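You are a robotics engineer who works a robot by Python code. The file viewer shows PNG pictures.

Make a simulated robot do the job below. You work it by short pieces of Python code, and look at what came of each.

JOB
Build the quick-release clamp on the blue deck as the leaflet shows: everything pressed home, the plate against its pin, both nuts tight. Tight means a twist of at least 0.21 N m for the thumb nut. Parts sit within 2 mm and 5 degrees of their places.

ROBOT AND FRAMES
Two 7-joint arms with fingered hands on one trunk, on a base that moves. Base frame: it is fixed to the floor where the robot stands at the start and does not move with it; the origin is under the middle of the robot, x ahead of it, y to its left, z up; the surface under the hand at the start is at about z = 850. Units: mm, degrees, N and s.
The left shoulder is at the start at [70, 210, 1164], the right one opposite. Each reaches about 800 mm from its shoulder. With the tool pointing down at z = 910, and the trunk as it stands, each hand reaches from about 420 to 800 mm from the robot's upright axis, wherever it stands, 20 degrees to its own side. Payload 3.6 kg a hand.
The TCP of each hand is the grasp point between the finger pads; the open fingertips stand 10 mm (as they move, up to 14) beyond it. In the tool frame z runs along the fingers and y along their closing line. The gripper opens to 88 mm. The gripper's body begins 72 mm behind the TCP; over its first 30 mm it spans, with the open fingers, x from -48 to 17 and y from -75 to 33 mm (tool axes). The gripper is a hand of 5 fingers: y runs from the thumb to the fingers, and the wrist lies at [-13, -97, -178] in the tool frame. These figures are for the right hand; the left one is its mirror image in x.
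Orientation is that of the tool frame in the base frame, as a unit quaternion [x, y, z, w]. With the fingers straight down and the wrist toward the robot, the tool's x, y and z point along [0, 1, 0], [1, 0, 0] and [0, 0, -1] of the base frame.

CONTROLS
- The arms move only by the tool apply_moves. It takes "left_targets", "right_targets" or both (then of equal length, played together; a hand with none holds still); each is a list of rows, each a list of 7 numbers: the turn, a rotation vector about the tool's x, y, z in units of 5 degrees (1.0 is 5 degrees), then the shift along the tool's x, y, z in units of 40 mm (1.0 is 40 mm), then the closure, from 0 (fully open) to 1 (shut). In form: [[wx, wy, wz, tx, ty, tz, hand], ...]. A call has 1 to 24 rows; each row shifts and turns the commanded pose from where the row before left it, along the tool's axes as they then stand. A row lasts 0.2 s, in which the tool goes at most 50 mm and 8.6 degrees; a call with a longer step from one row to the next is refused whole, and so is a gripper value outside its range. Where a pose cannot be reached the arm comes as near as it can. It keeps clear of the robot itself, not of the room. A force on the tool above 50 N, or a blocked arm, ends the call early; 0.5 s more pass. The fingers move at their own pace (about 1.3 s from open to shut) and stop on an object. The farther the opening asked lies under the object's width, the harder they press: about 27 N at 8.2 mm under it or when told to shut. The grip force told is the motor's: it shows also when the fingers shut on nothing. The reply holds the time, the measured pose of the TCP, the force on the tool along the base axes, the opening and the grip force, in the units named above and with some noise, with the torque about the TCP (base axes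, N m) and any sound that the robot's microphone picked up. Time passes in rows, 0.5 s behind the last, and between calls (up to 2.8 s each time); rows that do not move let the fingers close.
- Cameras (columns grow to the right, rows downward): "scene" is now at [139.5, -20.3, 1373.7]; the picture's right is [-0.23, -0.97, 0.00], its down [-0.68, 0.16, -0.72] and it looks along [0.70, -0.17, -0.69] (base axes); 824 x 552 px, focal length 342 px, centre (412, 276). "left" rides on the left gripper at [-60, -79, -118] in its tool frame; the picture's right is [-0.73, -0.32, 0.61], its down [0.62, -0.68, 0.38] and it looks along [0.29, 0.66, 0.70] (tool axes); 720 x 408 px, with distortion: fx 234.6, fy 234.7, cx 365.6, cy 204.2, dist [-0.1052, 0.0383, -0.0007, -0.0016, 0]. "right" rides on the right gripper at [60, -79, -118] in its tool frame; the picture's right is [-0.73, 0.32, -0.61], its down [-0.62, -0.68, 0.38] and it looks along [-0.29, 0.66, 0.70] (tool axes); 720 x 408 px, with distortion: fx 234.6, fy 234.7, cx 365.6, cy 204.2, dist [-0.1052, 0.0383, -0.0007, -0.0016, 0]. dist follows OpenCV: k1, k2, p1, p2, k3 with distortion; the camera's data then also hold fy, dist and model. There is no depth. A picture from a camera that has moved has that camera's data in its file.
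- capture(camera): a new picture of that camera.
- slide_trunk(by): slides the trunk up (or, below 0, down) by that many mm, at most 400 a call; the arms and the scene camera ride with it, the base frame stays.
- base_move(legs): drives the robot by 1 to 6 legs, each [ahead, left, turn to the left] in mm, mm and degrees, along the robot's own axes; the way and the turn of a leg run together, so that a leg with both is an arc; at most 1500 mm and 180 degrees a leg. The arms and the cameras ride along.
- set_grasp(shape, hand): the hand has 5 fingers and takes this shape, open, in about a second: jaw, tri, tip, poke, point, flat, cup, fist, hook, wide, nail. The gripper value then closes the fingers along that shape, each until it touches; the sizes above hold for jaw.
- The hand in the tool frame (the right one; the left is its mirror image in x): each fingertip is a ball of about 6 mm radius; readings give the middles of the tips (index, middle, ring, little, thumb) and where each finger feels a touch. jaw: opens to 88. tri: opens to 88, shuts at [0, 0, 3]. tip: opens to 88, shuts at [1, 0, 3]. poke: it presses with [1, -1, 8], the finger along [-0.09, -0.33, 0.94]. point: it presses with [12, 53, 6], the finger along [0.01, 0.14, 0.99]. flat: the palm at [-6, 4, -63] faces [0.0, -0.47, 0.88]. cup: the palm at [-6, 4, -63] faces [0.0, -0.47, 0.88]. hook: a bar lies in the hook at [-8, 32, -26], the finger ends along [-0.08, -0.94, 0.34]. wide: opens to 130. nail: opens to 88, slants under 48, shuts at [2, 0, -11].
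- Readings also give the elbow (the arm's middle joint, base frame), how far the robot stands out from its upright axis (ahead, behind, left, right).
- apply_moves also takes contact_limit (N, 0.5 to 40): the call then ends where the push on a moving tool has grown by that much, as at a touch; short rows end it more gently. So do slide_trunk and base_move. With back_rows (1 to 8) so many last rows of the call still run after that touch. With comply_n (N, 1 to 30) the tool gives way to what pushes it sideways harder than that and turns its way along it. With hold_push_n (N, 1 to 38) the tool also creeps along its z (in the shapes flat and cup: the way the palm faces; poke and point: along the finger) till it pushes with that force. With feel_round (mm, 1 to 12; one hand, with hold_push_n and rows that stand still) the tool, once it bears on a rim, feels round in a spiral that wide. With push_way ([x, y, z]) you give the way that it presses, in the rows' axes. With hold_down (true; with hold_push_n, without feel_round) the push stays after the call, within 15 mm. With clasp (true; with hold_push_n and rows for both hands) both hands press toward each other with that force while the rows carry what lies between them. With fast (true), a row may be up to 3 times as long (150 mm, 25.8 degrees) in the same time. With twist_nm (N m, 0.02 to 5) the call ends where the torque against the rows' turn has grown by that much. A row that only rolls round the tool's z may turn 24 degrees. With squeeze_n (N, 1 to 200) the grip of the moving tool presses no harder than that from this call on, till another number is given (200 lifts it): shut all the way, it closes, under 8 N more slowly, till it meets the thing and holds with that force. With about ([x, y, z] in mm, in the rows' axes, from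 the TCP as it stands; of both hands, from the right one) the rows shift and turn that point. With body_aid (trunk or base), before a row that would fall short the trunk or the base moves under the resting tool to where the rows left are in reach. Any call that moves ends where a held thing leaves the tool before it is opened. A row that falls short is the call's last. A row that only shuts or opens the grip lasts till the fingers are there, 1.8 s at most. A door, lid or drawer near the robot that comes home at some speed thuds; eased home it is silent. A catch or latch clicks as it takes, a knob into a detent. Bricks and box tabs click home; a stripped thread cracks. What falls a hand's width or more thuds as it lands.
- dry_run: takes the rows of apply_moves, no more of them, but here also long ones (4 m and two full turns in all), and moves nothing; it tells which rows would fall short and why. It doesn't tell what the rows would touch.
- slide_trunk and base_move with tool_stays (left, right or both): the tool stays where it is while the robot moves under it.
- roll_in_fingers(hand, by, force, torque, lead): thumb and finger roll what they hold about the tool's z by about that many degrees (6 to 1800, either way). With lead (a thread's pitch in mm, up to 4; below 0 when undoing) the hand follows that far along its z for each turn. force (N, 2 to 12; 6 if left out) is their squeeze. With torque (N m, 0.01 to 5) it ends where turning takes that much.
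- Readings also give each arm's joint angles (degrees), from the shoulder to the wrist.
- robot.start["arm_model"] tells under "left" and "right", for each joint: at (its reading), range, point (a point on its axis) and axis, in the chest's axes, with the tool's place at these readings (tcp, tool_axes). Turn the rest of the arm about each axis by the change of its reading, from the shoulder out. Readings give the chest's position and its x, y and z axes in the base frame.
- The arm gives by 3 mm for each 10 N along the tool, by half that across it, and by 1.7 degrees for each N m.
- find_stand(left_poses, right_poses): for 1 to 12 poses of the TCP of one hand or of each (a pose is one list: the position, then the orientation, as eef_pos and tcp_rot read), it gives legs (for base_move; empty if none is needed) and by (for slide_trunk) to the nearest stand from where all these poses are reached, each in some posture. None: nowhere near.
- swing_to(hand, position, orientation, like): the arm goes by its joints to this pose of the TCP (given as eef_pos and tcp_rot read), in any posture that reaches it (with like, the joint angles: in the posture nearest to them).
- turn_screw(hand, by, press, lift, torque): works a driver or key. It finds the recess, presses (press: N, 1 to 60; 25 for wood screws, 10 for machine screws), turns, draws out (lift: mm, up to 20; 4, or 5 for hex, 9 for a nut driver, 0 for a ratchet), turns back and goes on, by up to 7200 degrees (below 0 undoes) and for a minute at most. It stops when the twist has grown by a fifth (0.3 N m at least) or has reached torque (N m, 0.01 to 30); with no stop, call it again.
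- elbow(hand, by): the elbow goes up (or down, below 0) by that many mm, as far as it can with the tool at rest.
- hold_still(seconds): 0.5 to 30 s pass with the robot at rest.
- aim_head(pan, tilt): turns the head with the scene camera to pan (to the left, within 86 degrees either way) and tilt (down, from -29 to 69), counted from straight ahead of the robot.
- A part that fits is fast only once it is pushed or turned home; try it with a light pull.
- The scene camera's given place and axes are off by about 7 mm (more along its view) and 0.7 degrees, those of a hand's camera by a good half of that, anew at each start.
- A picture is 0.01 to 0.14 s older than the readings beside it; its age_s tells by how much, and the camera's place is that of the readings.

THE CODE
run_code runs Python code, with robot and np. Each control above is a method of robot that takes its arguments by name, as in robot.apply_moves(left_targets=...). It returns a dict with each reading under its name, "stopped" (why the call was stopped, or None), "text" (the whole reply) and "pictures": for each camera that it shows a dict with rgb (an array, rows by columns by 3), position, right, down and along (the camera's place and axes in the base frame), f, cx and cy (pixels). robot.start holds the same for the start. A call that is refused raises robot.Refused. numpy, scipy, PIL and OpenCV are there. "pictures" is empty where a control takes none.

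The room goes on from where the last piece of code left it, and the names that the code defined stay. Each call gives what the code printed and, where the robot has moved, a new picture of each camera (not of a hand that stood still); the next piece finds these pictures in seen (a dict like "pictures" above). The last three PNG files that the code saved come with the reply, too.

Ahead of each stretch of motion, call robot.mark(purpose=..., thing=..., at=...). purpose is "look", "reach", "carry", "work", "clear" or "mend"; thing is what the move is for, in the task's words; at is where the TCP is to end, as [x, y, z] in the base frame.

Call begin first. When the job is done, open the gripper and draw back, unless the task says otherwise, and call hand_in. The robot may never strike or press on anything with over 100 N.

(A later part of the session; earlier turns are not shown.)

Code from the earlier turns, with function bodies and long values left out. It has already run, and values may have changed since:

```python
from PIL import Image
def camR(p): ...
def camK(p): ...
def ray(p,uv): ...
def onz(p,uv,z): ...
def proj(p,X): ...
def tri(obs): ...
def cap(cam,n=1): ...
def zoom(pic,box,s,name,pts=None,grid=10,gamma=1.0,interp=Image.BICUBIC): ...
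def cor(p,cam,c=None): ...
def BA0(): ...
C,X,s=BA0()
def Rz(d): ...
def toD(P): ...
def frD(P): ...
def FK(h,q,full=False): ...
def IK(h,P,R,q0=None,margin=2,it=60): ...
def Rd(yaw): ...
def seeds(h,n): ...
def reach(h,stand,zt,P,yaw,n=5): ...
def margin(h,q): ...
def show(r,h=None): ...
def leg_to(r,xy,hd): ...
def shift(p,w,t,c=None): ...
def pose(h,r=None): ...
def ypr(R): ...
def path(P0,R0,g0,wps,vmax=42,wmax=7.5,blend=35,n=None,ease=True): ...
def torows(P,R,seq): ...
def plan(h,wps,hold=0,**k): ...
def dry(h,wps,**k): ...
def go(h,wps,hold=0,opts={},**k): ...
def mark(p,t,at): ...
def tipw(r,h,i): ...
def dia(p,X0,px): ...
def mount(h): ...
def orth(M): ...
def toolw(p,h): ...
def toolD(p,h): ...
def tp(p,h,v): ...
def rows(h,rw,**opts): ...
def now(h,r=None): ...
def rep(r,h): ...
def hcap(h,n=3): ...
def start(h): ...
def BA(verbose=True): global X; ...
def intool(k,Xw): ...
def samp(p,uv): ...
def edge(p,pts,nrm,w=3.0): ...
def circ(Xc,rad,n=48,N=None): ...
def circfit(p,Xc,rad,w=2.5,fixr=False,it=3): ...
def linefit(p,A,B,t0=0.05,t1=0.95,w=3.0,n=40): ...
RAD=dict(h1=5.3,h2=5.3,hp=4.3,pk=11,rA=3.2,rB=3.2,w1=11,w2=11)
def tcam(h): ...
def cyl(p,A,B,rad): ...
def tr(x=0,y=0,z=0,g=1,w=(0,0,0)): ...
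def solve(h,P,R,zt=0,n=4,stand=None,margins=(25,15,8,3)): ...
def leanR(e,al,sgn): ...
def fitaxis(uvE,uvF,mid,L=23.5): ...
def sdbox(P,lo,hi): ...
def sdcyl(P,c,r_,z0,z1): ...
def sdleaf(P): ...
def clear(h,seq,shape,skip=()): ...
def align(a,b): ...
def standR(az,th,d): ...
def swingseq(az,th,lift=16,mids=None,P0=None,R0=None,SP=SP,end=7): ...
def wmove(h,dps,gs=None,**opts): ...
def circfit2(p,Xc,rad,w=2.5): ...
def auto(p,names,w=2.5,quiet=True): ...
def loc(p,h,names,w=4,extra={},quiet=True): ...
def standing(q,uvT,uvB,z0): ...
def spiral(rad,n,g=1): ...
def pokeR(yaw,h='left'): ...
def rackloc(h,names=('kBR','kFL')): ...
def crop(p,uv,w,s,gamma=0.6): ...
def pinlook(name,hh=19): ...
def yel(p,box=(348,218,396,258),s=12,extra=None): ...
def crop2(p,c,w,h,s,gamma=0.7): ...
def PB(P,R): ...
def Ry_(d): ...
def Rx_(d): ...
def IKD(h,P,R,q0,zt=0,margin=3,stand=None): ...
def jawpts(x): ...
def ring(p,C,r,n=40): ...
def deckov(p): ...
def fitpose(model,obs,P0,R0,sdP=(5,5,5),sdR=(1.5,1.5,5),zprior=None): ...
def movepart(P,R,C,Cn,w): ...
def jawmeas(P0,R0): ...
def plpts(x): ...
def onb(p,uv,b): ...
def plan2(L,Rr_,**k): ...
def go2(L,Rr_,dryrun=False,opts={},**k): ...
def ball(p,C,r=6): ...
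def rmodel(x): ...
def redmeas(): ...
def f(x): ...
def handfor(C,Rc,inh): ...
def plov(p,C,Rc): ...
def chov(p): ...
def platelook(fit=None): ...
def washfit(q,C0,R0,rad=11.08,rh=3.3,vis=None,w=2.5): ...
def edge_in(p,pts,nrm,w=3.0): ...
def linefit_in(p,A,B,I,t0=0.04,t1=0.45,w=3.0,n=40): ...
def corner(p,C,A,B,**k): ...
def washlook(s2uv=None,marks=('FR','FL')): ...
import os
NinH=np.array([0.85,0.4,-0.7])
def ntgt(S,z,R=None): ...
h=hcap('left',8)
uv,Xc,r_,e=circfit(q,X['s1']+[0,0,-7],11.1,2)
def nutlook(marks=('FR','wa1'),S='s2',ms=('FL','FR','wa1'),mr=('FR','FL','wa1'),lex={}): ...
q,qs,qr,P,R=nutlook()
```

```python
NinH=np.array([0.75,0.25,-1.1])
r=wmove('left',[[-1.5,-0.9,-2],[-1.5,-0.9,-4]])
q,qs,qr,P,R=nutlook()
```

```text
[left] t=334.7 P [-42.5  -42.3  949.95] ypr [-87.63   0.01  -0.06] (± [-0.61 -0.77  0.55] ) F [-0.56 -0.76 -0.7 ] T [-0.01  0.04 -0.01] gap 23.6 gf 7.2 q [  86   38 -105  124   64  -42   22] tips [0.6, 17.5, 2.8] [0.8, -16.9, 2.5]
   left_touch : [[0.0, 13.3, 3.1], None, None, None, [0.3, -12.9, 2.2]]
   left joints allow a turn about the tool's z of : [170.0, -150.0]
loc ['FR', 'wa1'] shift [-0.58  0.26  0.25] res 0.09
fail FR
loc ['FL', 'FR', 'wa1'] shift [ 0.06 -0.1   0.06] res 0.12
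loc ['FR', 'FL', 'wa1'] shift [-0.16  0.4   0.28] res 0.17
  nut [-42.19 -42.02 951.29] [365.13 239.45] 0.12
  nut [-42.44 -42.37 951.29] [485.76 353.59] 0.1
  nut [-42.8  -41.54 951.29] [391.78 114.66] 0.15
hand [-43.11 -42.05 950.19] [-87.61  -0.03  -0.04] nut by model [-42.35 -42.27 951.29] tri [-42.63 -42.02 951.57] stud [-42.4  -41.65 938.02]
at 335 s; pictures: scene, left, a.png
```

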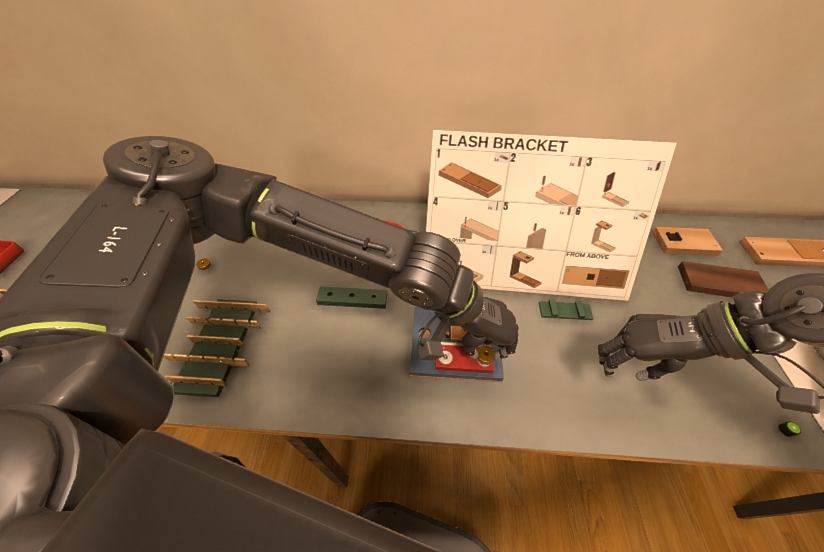

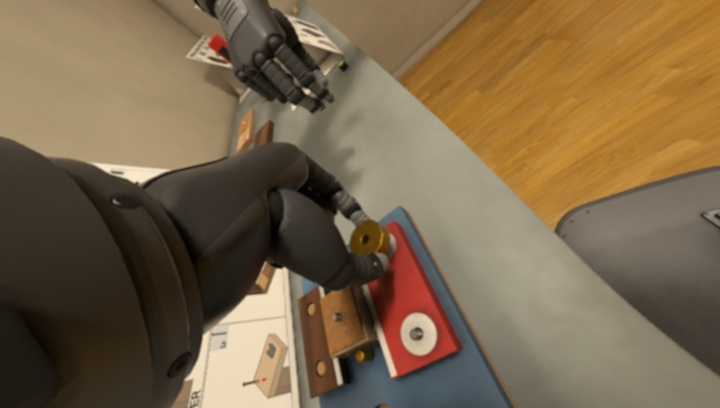

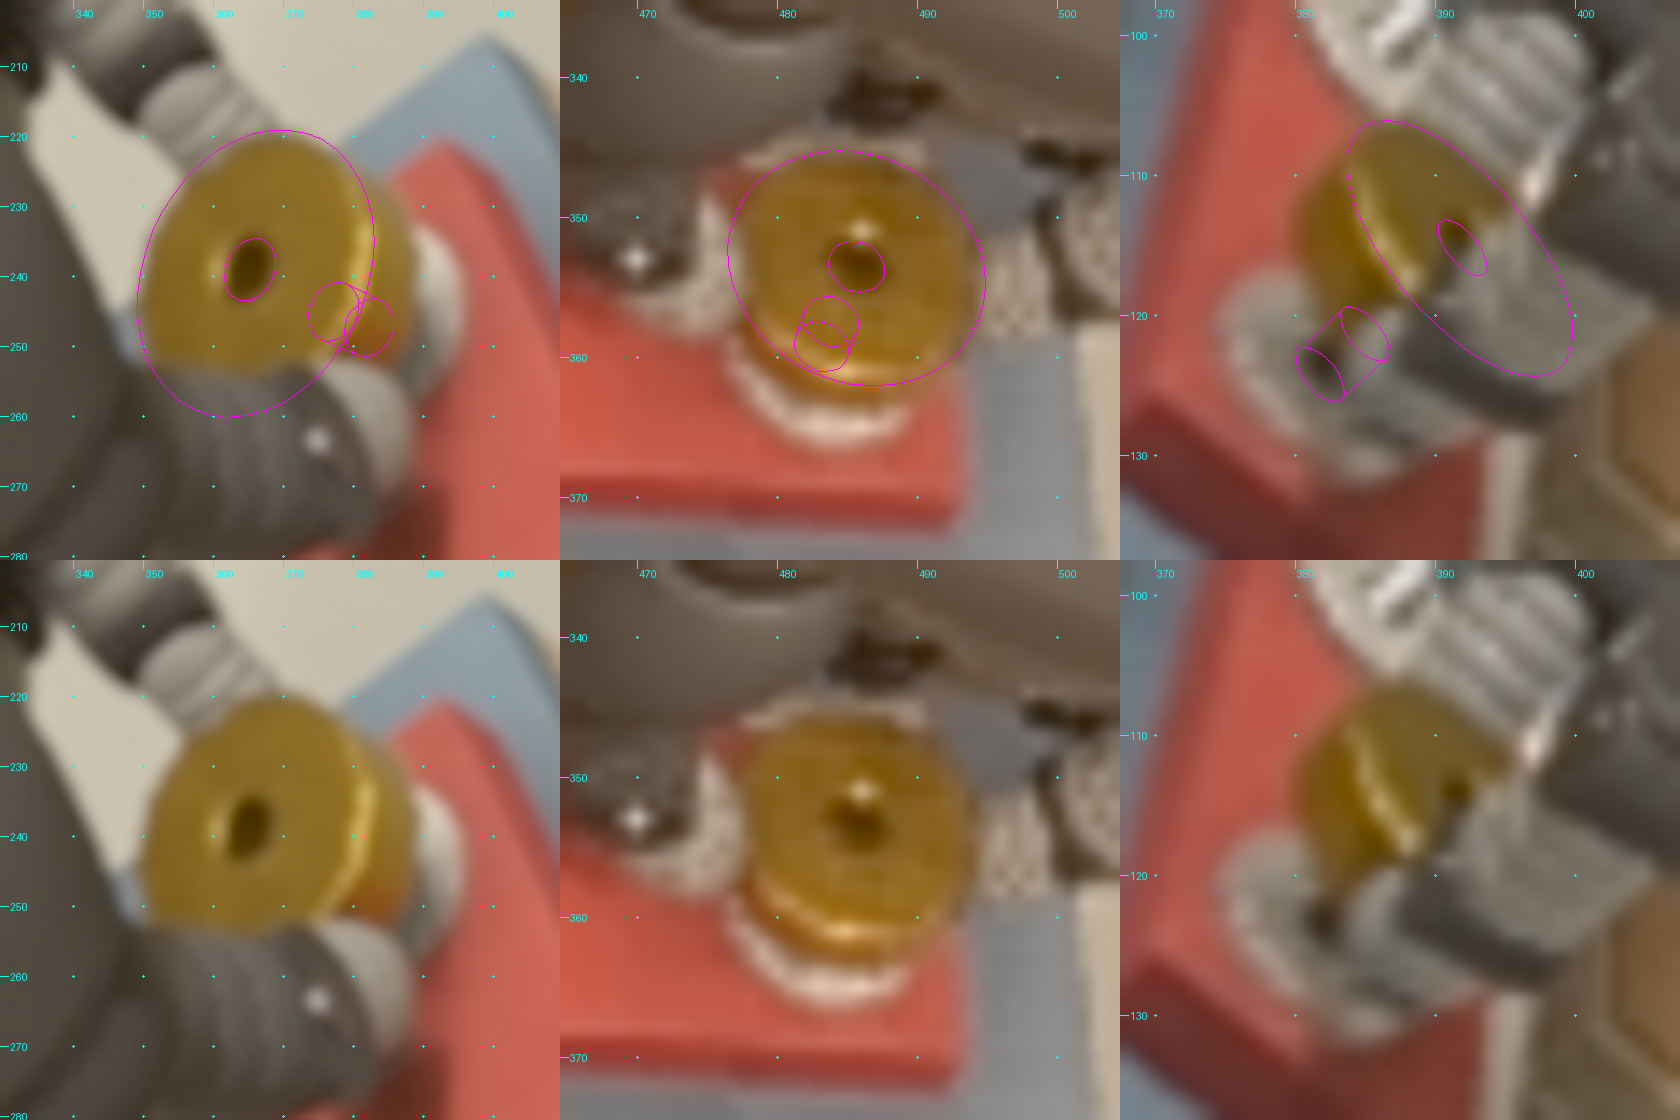

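```python
r=wmove('left',[[0,0.35,-1.6]])
r=rows('left',[tr()]*6,hold_push_n=1.5)
q,qs,qr,P,R=nutlook()
```

```text
[left] t=335.4 P [-41.92 -42.02 949.62] ypr [-87.66   0.07  -0.1 ] (± [0.06 0.1  0.88] ) F [-0.46 -0.19 -0.9 ] T [0.01 0.05 0.03] gap 23.7 gf 7.2 q [  86   38 -105  124   64  -42   21] tips [0.6, 17.5, 2.8] [0.8, -16.9, 2.5]
   left_touch : [[1.4, 13.1, 3.8], None, None, None, [-1.7, -12.6, 2.5]]
   left joints allow a turn about the tool's z of : [170.0, -150.0]
[left] t=336.8 P [-42.13 -42.4  946.12] ypr [-87.67   0.03  -0.07] (± [ 0.02 -1.02  0.58] ) F [ 0.39 -0.17  2.9 ] T [ 0.   -0.03 -0.03] gap 24.0 gf 7.0 q [  85   38 -105  124   64  -42   22] tips [0.6, 17.5, 2.8] [0.3, -18.2, 2.6]
   left_mean force : [-0.17, -0.13, -0.21]
   left_touch : [[1.5, 12.8, 3.9], None, None, None, [-1.2, -13.9, 1.9]]
   right_mean force : [-0.23, 0.09, -0.16]
   left joints allow a turn about the tool's z of : [170.0, -150.0]
loc ['FR', 'wa1'] shift [-0.63  0.43  0.56] res 0.17
fail FR
loc ['FL', 'FR', 'wa1'] shift [ 0.19 -0.09  0.02] res 0.12
fail FR
skip wa1 0.12819756653539596 13.357149771346199
skip wa1 0.14653498979820784 13.414245662111462
loc ['FR', 'FL'] shift [-0.28  0.46  0.41] res 0.09
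  nut [-41.88 -42.52 947.78] [364.92 238.73] 0.12
  nut [-41.75 -42.41 947.78] [485.4  354.29] 0.1
  nut [-41.89 -40.3  947.78] [390.5 116.6] 0.18
hand [-42.78 -41.99 946.69] [-87.66   0.03  -0.1 ] nut by model [-42.02 -42.21 947.78] tri [-42.37 -42.05 948.71] stud [-42.4  -41.65 938.02]
at 337 s; pictures: scene, left, a.png
```

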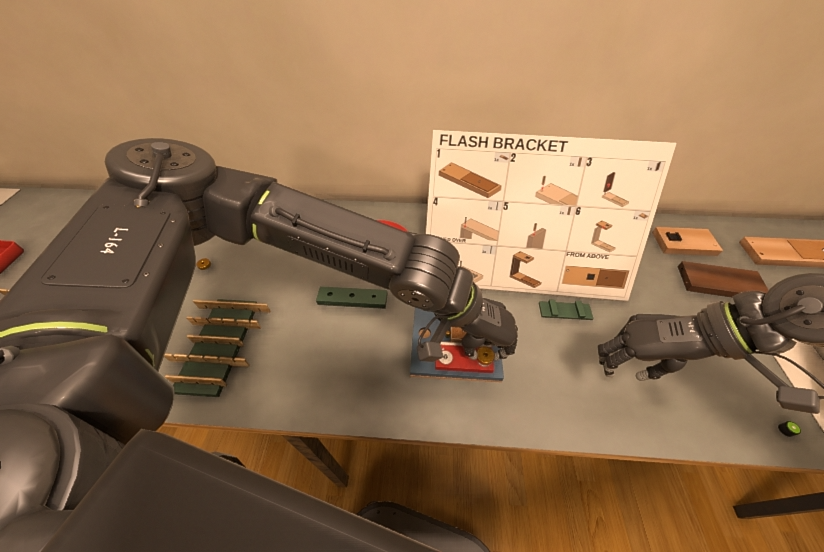

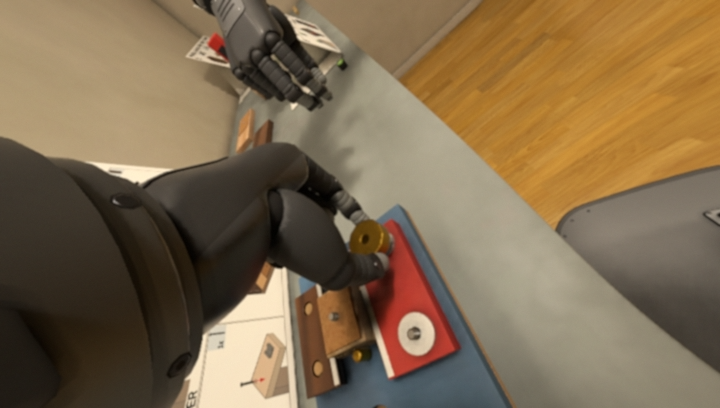

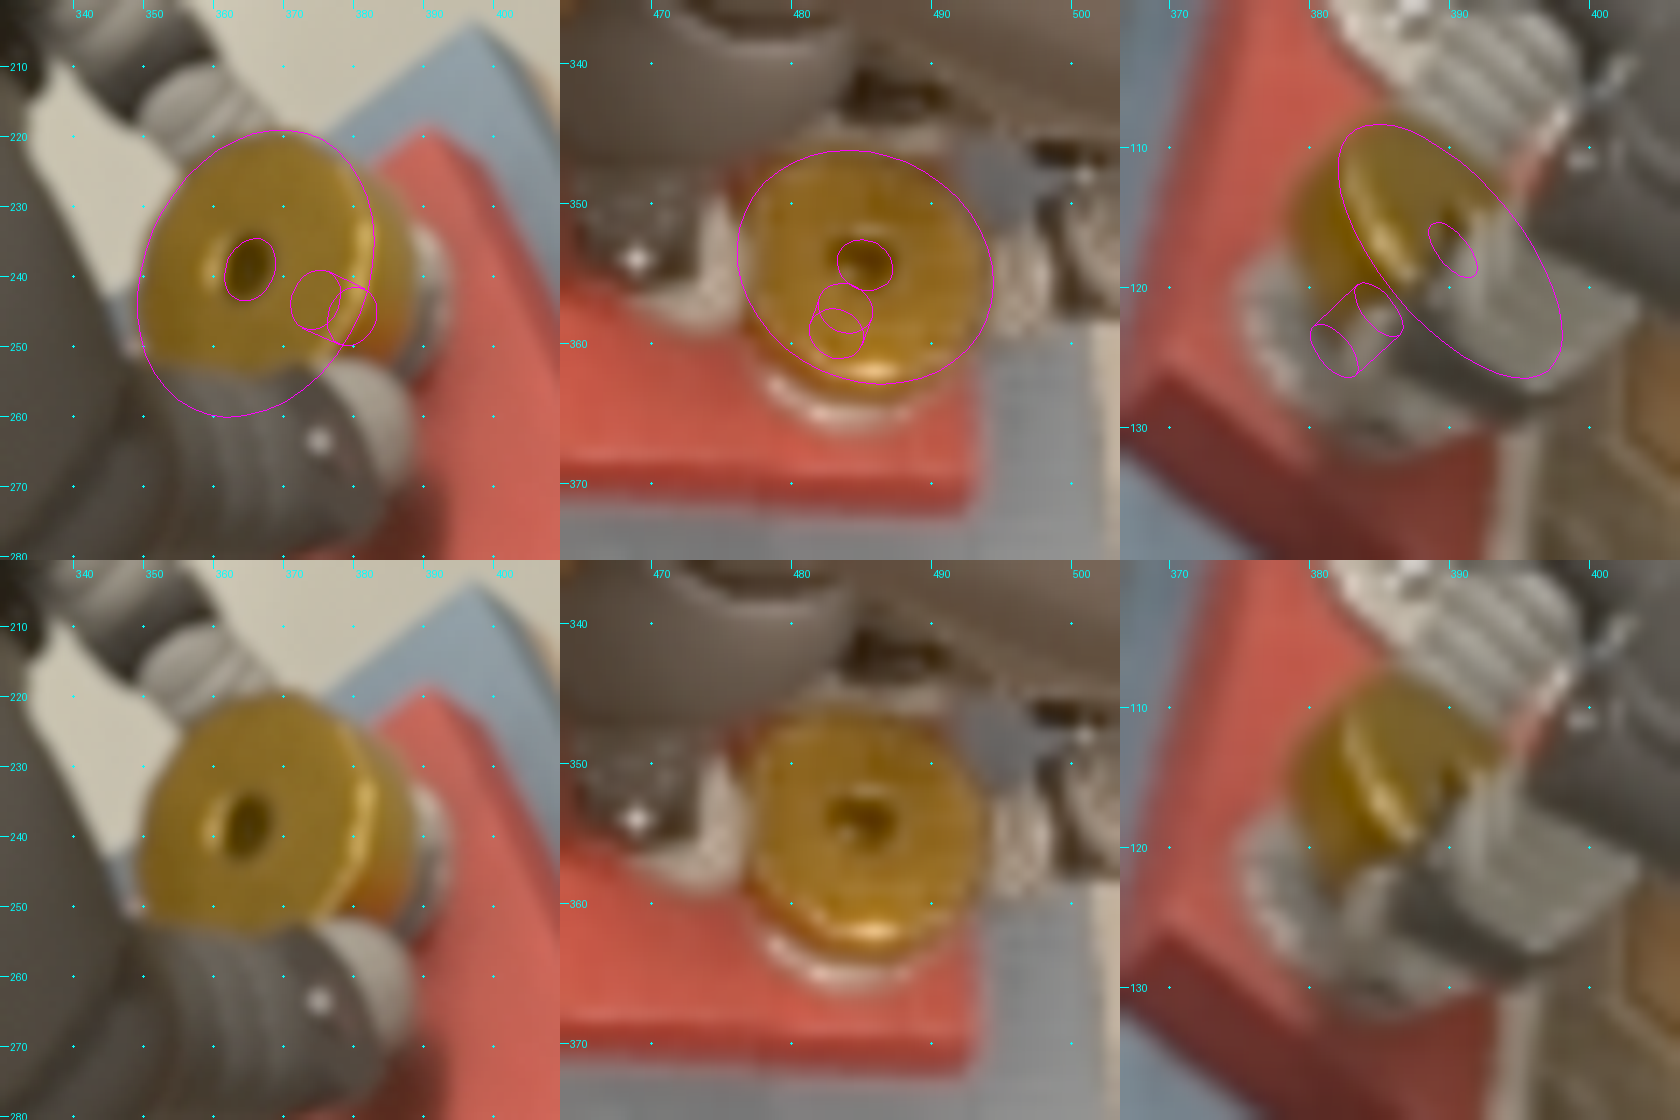

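```python
mark('work','thumb nut',[-42.8,-42,945])
r=robot.roll_in_fingers(hand='left',by=360,force=6,lead=1.25)
print(r['text']); rep(r,'left')
q,qs,qr,P,R=nutlook()
```

```text
time_s: 359.2
left_eef_pos: [770.2, 40.9, 944.8]
left_tcp_rot: [0.985, -0.17, -0.001, 0.0]
left_force: [0.0, -0.3, -0.2]
left_torque: [-0.03, 0.01, 0.05]
left_finger_gap: 32.9
left_grasp_force: 0.0
left_shape: tip
left_fingertips: [[-0.1, 20.5, 2.7], [6.9, -1.3, -43.5], [21.3, -4.7, -50.9], [30.7, -4.4, -55.0], [0.0, -22.6, 2.2]]
left_joint angles: [85.1, 37.6, -105.0, 123.5, 63.4, -41.9, 21.5]
left_elbow: [947.2, 381.3, 1195.0]
right_eef_pos: [680.0, -132.5, 964.9]
right_tcp_rot: [0.289, 0.957, 0.003, 0.0]
right_force: [-0.1, -0.7, 1.1]
right_torque: [-0.02, 0.0, -0.04]
right_finger_gap: 28.6
right_grasp_force: 0.0
right_shape: tri
right_fingertips: [[7.2, 19.6, 3.6], [-7.3, 20.3, 2.8], [-20.9, -4.5, -46.4], [-31.1, -7.4, -52.1], [-0.2, -20.7, 1.8]]
right_joint angles: [104.6, 63.8, -123.1, 113.2, -56.2, 46.7, 115.4]
right_elbow: [362.3, -244.5, 1250.2]
trunk travel left (down, up): [-761.0, 179.0]
robot x, y, heading: [464.0, 272.6, -36.3]
stands out: [487.0, 267.0, 442.0, 550.0]
chest position: [463.4, 269.1, 1224.7]
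chest axes: [[0.8071, -0.5905, -0.0027], [0.5905, 0.8071, 0.0007], [0.0018, -0.0021, 1.0]]
head pan, tilt: [18.0, 50.0]
fingers rolled: 358.0
strokes: 11
[left] t=359.2 P [-42.35 -41.08 944.09] ypr [-87.69   0.07  -0.08] (± [-0.34 -0.63  0.71] ) F [ 0.11 -0.28 -0.2 ] T [-0.03 -0.    0.05] gap 32.9 gf 0.0 q [  85   38 -105  124   63  -42   22] tips [-0.1, 20.5, 2.7] [0.0, -22.6, 2.2]
   fingers rolled : 358.0
   strokes : 11
loc ['FR', 'wa1'] shift [-0.45 -0.32  0.33] res 0.12
fail FR
loc ['FL', 'FR', 'wa1'] shift [ 0.1  -0.07  0.02] res 0.11
skip wa1 0.11610618691583455 14.24847003039956
skip wa1 0.09803179122361208 14.221100969796975
loc ['FR', 'FL'] shift [-0.07  0.36  0.44] res 0.13
  nut [-41.23 -43.5  945.54] [363.48 237.42] 0.18
  nut [-42.13 -41.83 945.54] [484.83 355.14] 0.24
  nut [-40.81 -38.75 945.54] [389.86 117.31] 0.18
hand [-42.81 -41.44 944.44] [-87.68   0.09  -0.07] nut by model [-42.05 -41.66 945.54] tri [-42.35 -41.91 947.2 ] stud [-42.4  -41.65 938.02]
at 359 s; pictures: scene, left, a.png
```

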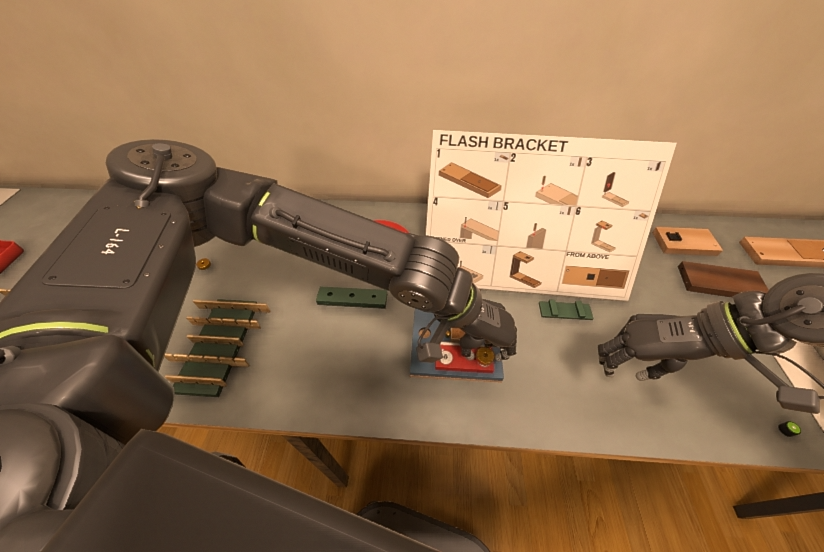

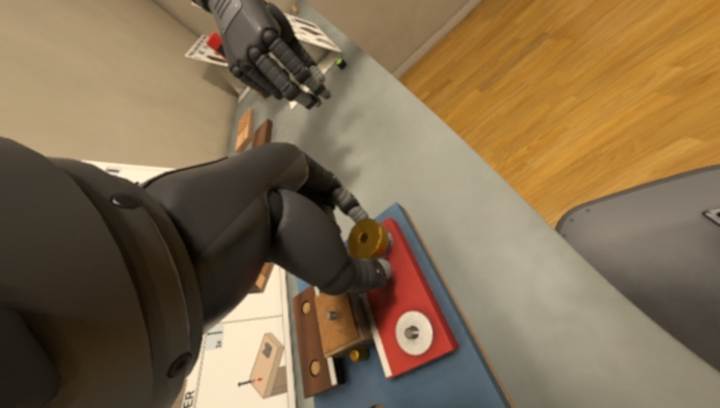

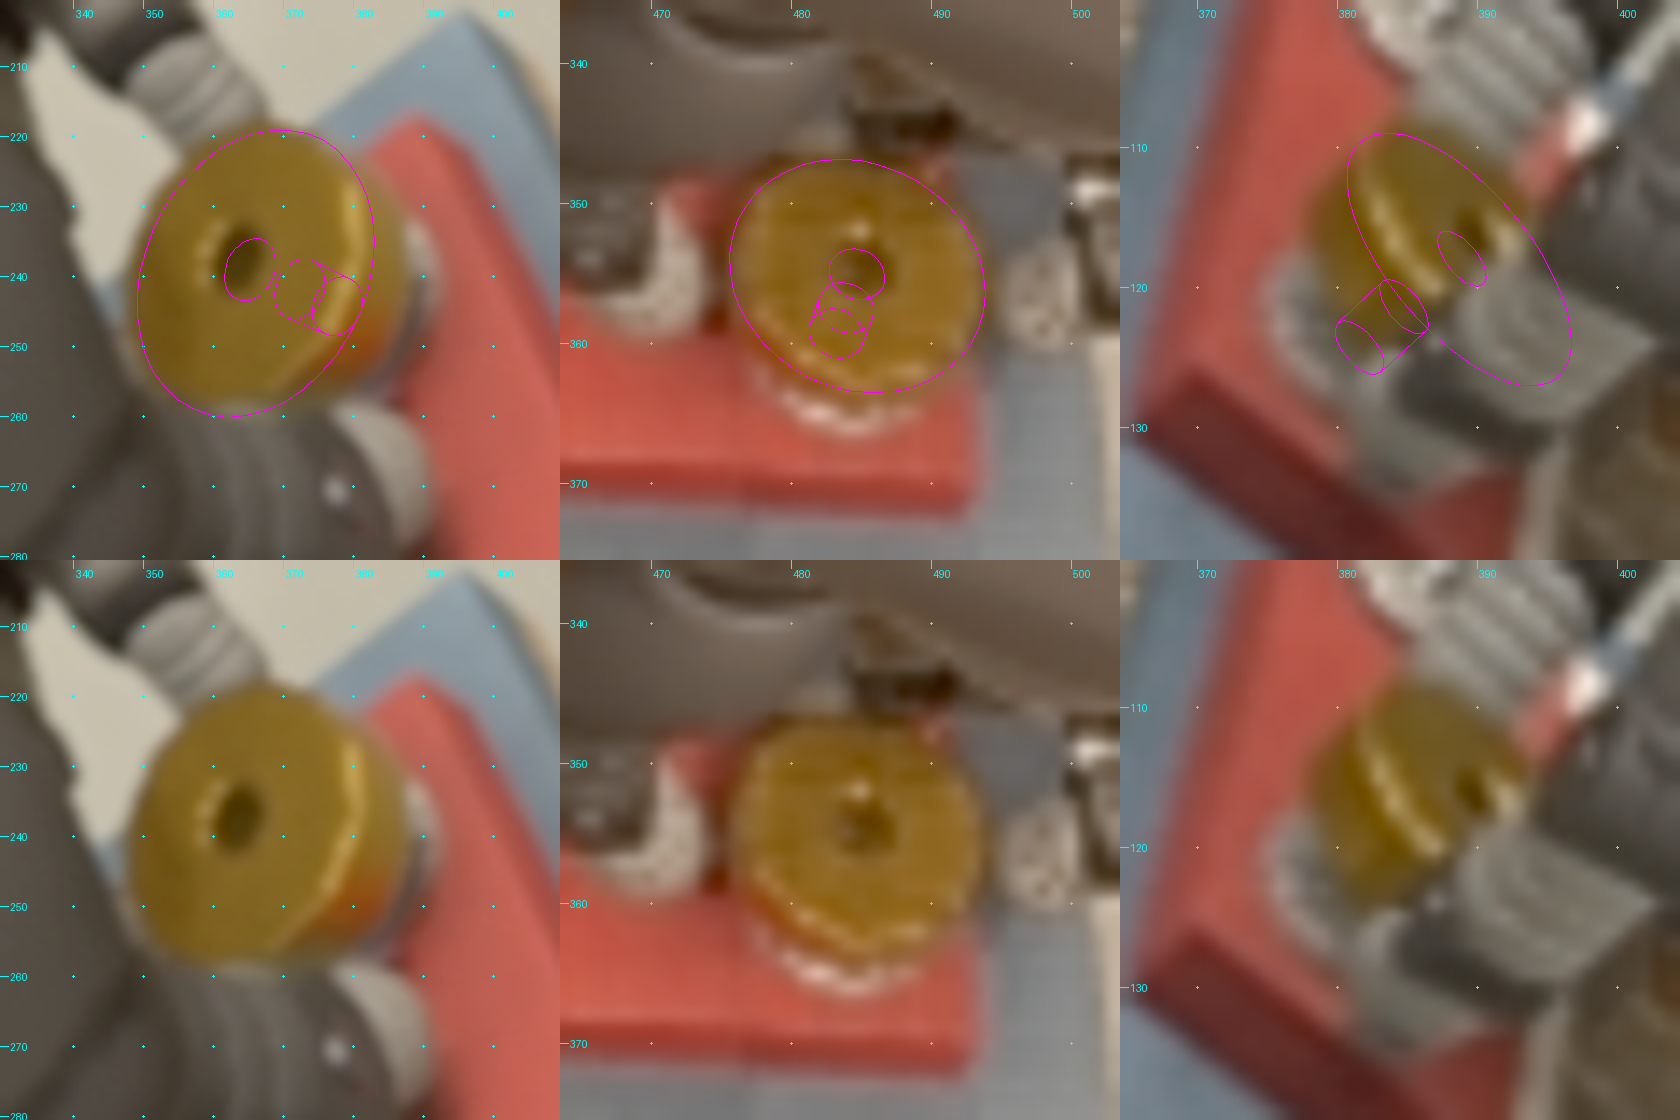

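```python
r=robot.roll_in_fingers(hand='left',by=980,force=7,lead=1.1,torque=0.32)
rep(r,'left'); print([l for l in r['text'].split('\n') if not l.startswith(('left_','right_','chest','robot','stands','trunk','head'))])
NinH=np.array([0.6,0.3,-2.6])
q,qs,qr,P,R=nutlook(mr=('FR','FL'))
```

```text
[left] t=417.0 P [-42.46 -41.84 941.63] ypr [-87.7    0.05  -0.11] (± [ 0.12 -1.02  0.17] ) F [ 0.43 -0.26  0.1 ] T [ 0.01  0.01 -0.01] gap 30.7 gf 0.1 q [  85   38 -105  123   63  -42   22] tips [0.3, 22.4, 4.8] [0.0, -22.6, 2.2]
   left_mean force : [-0.27, -0.56, 0.04]
   right_mean force : [0.0, -0.05, 0.0]
   fingers rolled : 980.0
   strokes : 28
['time_s: 417.0', 'fingers rolled: 980.0', 'strokes: 28']
loc ['FR', 'wa1'] shift [-0.43  0.57 -0.01] res 0.17
fail FR
loc ['FL', 'FR', 'wa1'] shift [ 0.08 -0.05 -0.07] res 0.10
fail FR
loc ['FR', 'FL'] shift [-0.15  0.46  0.4 ] res 0.13
  nut [-42.34 -42.34 944.22] [363.7 237.1] 0.11
  nut [-42.48 -42.05 944.22] [484.9  355.69] 0.18
  nut [-41.81 -41.49 944.22] [388.44 118.74] 0.16
hand [-42.87 -41.26 941.62] [-87.69   0.08  -0.12] nut by model [-42.26 -41.54 944.22] tri [-42.35 -42.12 944.45] stud [-42.4  -41.65 938.02]
at 417 s; pictures: scene, a.png
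```

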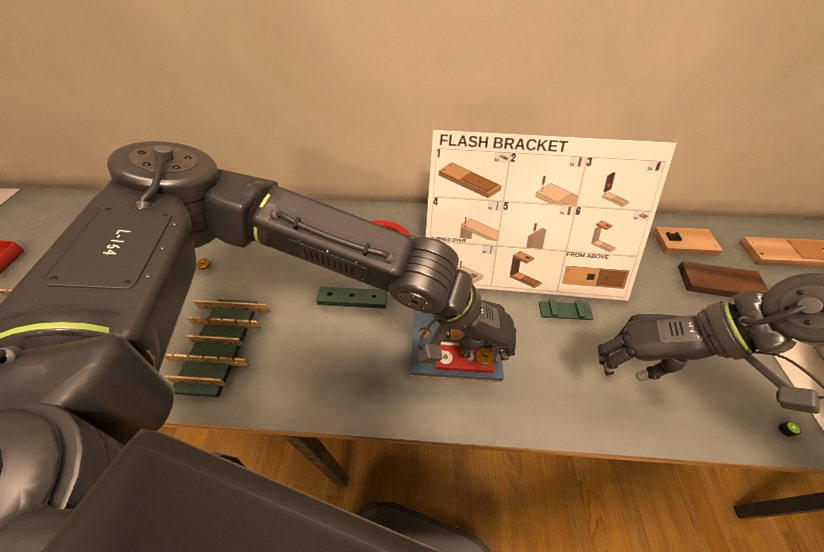

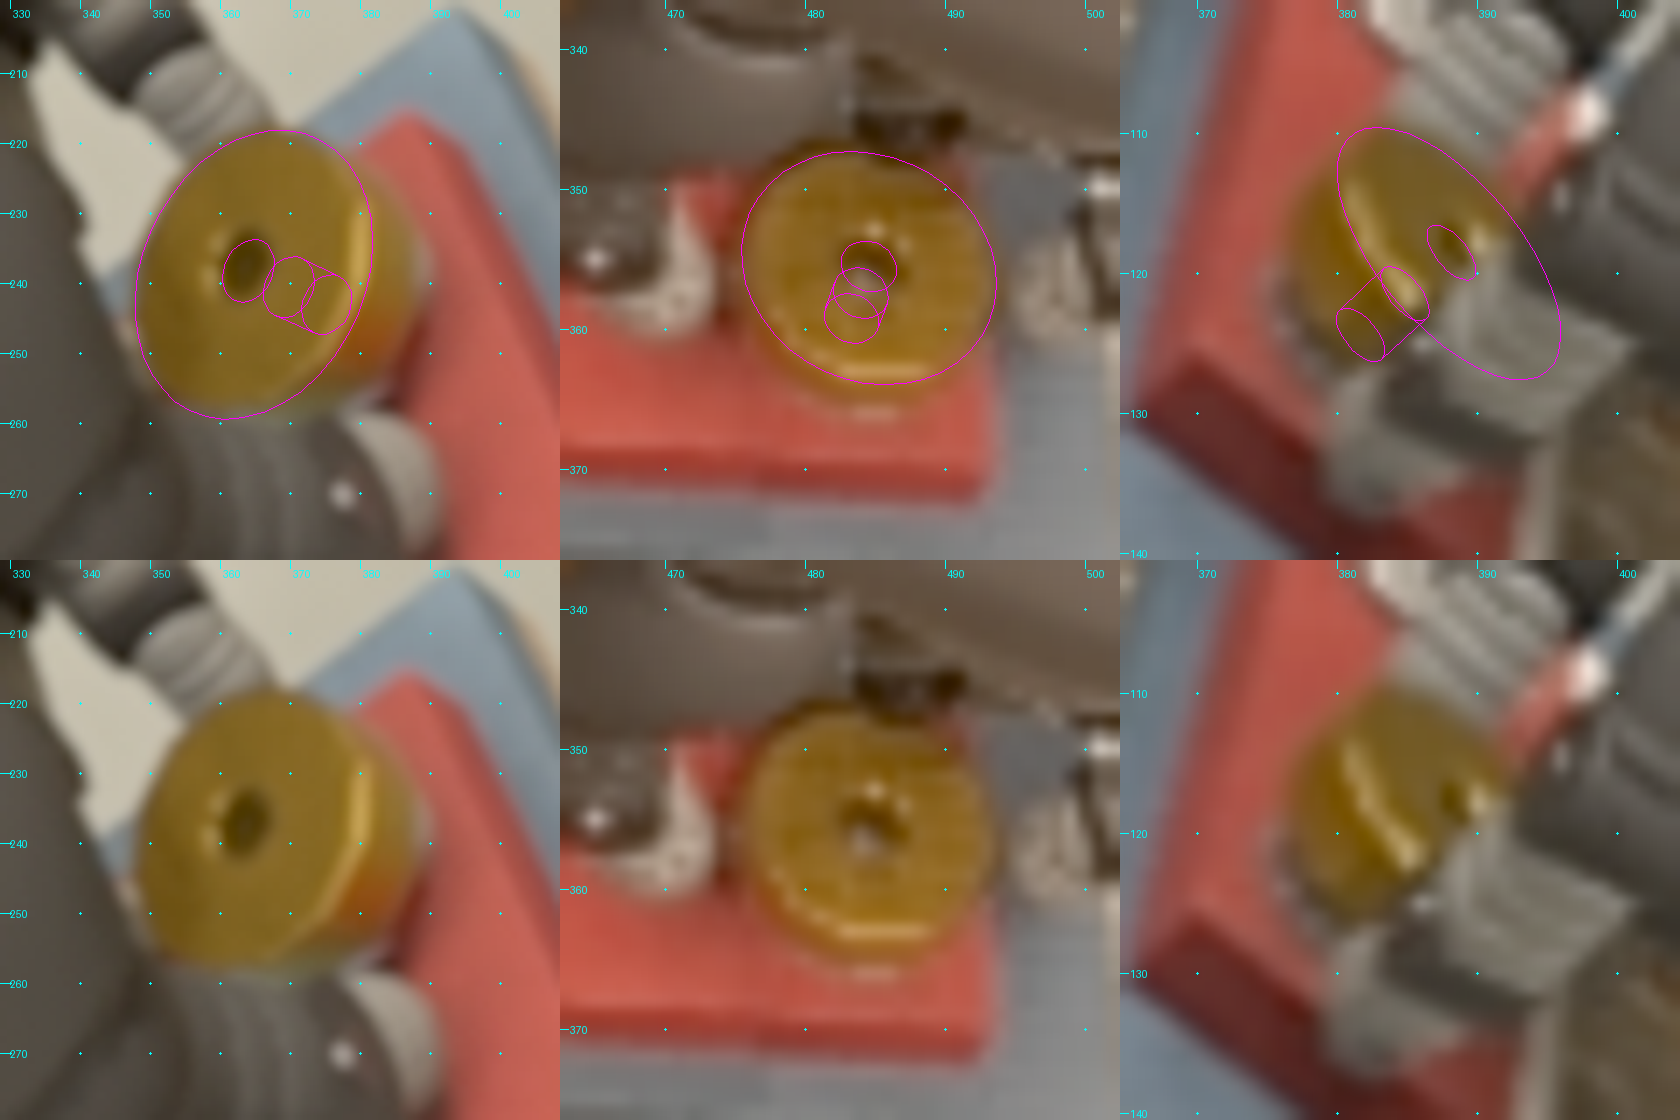

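```python
r=robot.roll_in_fingers(hand='left',by=1000,force=7,lead=0.6,torque=0.32)
rep(r,'left'); print([l for l in r['text'].split('\n') if not l.startswith(('left_','right_','chest','robot','stands','trunk','head'))])
NinH=np.array([0.6,0.3,-2.0])
q,qs,qr,P,R=nutlook(mr=('FR','FL'))
```

```text
[left] t=481.0 P [-35.08 -38.76 945.66] ypr [97.39  0.21 -0.28] (± [ 0.22  0.08 -0.36] ) F [ 0.28 -0.43 -0.2 ] T [ 0.01  0.03 -0.01] gap 56.0 gf 0.0 q [ 114  -15 -136   89  131  -80 -173] tips [1.1, 31.7, 4.1] [0.2, -32.8, 2.6]
   left_mean force : [0.3, -0.31, 0.47]
   right_mean force : [0.09, 0.0, 0.08]
   fingers rolled : 408.0
   strokes : 11
['time_s: 481.0', 'fingers rolled: 408.0', 'strokes: 11']
fail FR
fail FR
loc ['wa1'] shift [ 1.    0.29 -0.24] res 0.08
fail FR
fail FR
loc ['FL', 'wa1'] shift [-0.03  0.03 -0.01] res 0.03
loc ['FR', 'FL'] shift [-0.23  0.49  0.63] res 0.16
  nut [-35.76 -40.29 947.39] [363.94 241.92] 0.1
  nut [-39.91 -37.63 947.39] [481.5  353.42] 0.17
  nut [-35.64 -36.58 947.39] [393.96 118.09] 0.2
hand [-34.03 -38.45 945.39] [97.41  0.18 -0.25] nut by model [-34.67 -38.23 947.39] tri [-37.31 -38.34 946.38] stud [-42.4  -41.65 938.02]
at 481 s; pictures: scene, left, a.png
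```

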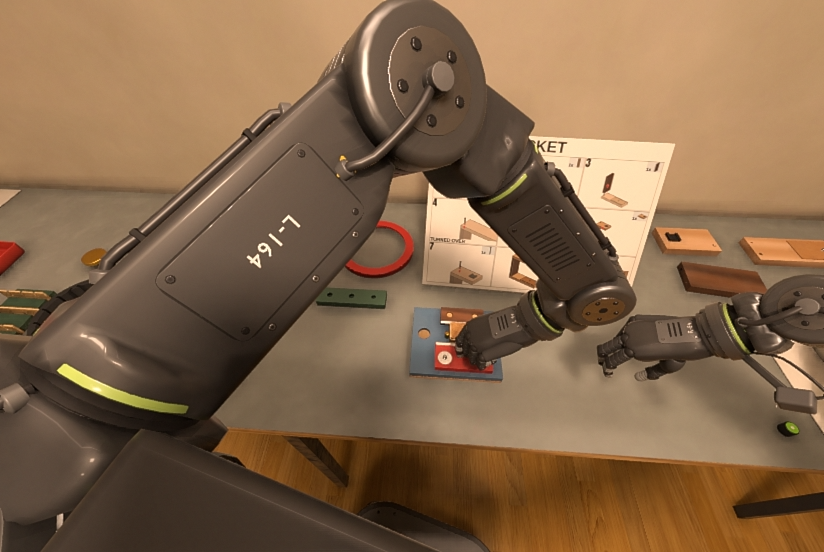

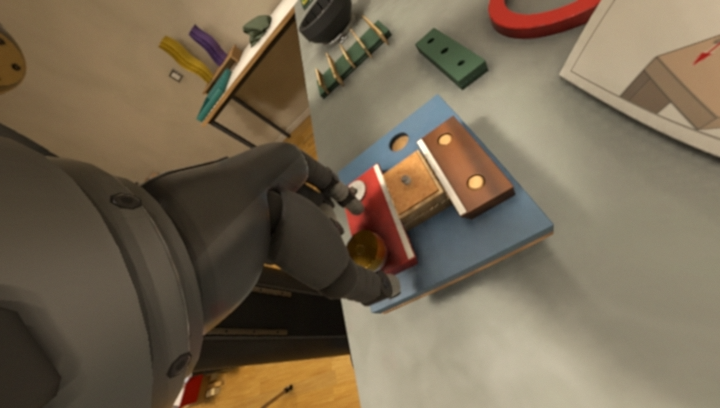

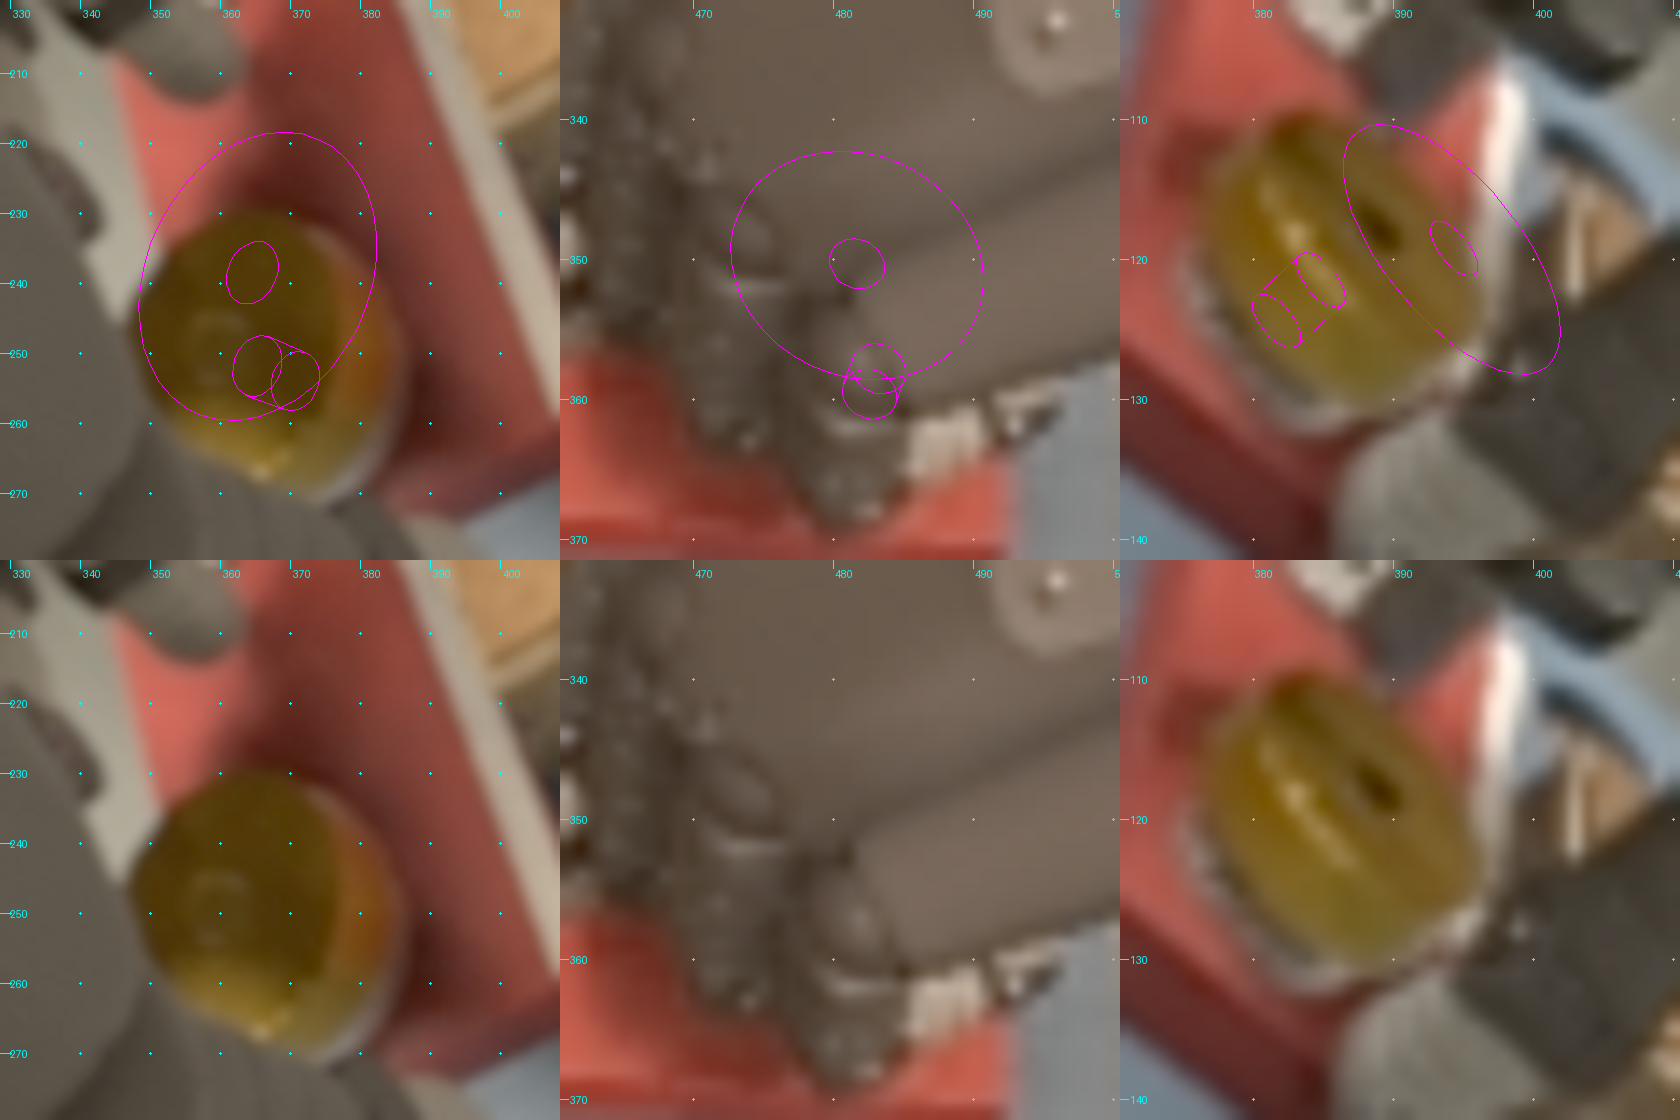

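```python
print(r['text']); print(r['stopped'], [k for k in r if k not in ('text','pictures')])
h=hcap('left',8); q,P,R=loc(h,'left',['BR','BL','pk'],w=5); print(P,ypr(R))
zoom(q,(330,100,560,320),5,'a.png',gamma=0.8,pts=[ring(q,X['wa1'],11.1),ring(q,frD([-42.4,-41.9,944.3]),13.8)])
hr_=hcap('right',8); qr=loc(hr_,'right',['FR','FL'],w=3)[0]; Image.fromarray(qr['rgb']).resize((1440,816),Image.BICUBIC).save('b.png')
```

```text
time_s: 481.0
left_eef_pos: [778.6, 40.8, 945.3]
left_tcp_rot: [0.127, 0.992, -0.003, 0.003]
left_force: [0.1, -0.5, -0.2]
left_mean force: [0.3, -0.31, 0.47]
left_torque: [0.02, 0.02, -0.01]
left_finger_gap: 56.0
left_grasp_force: 0.0
left_shape: tip
left_fingertips: [[1.1, 31.7, 4.1], [6.7, -3.0, -40.1], [21.0, -6.0, -46.8], [30.8, -5.9, -52.6], [0.2, -32.8, 2.6]]
left_joint angles: [113.5, -14.6, -135.8, 89.2, 130.8, -80.1, -172.7]
left_elbow: [808.0, 160.1, 1323.6]
right_eef_pos: [679.7, -133.1, 965.0]
right_tcp_rot: [0.289, 0.957, 0.003, 0.0]
right_force: [0.2, -0.7, -0.4]
right_mean force: [0.09, 0.0, 0.08]
right_torque: [0.03, 0.0, -0.02]
right_finger_gap: 28.6
right_grasp_force: 0.0
right_shape: tri
right_fingertips: [[7.2, 19.6, 3.6], [-7.3, 20.3, 2.8], [-20.9, -4.5, -46.4], [-31.1, -7.4, -52.1], [-0.2, -20.7, 1.8]]
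right_joint angles: [104.3, 63.7, -123.2, 113.1, -56.3, 46.4, 115.4]
right_elbow: [364.8, -246.5, 1250.9]
trunk travel left (down, up): [-761.0, 179.0]
robot x, y, heading: [464.0, 272.6, -36.3]
stands out: [502.0, 267.0, 273.0, 551.0]
chest position: [463.0, 268.6, 1225.6]
chest axes: [[0.8071, -0.5905, -0.0028], [0.5905, 0.8071, 0.0016], [0.0013, -0.0029, 1.0]]
head pan, tilt: [18.0, 50.0]
fingers rolled: 408.0
strokes: 11
None ['stopped', 'time_s', 'left_eef_pos', 'left_tcp_rot', 'left_force', 'left_mean force', 'left_torque', 'left_finger_gap', 'left_grasp_force', 'left_shape', 'left_fingertips', 'left_joint angles', 'left_elbow', 'right_eef_pos', 'right_tcp_rot', 'right_force', 'right_mean force', 'right_torque', 'right_finger_gap', 'right_grasp_force', 'right_shape', 'right_fingertips', 'right_joint angles', 'right_elbow', 'trunk travel left (down, up)', 'robot x, y, heading', 'stands out', 'chest position', 'chest axes', 'head pan, tilt', 'fingers rolled', 'strokes']
loc ['BR', 'BL', 'pk'] shift [-0.23  1.2  -0.22] res 0.16
[-35.31 -37.52 945.45] [97.41  0.17 -0.23]
loc ['FR', 'FL'] shift [-0.2   0.57  0.53] res 0.22
at 481 s; pictures: a.png, b.png
```

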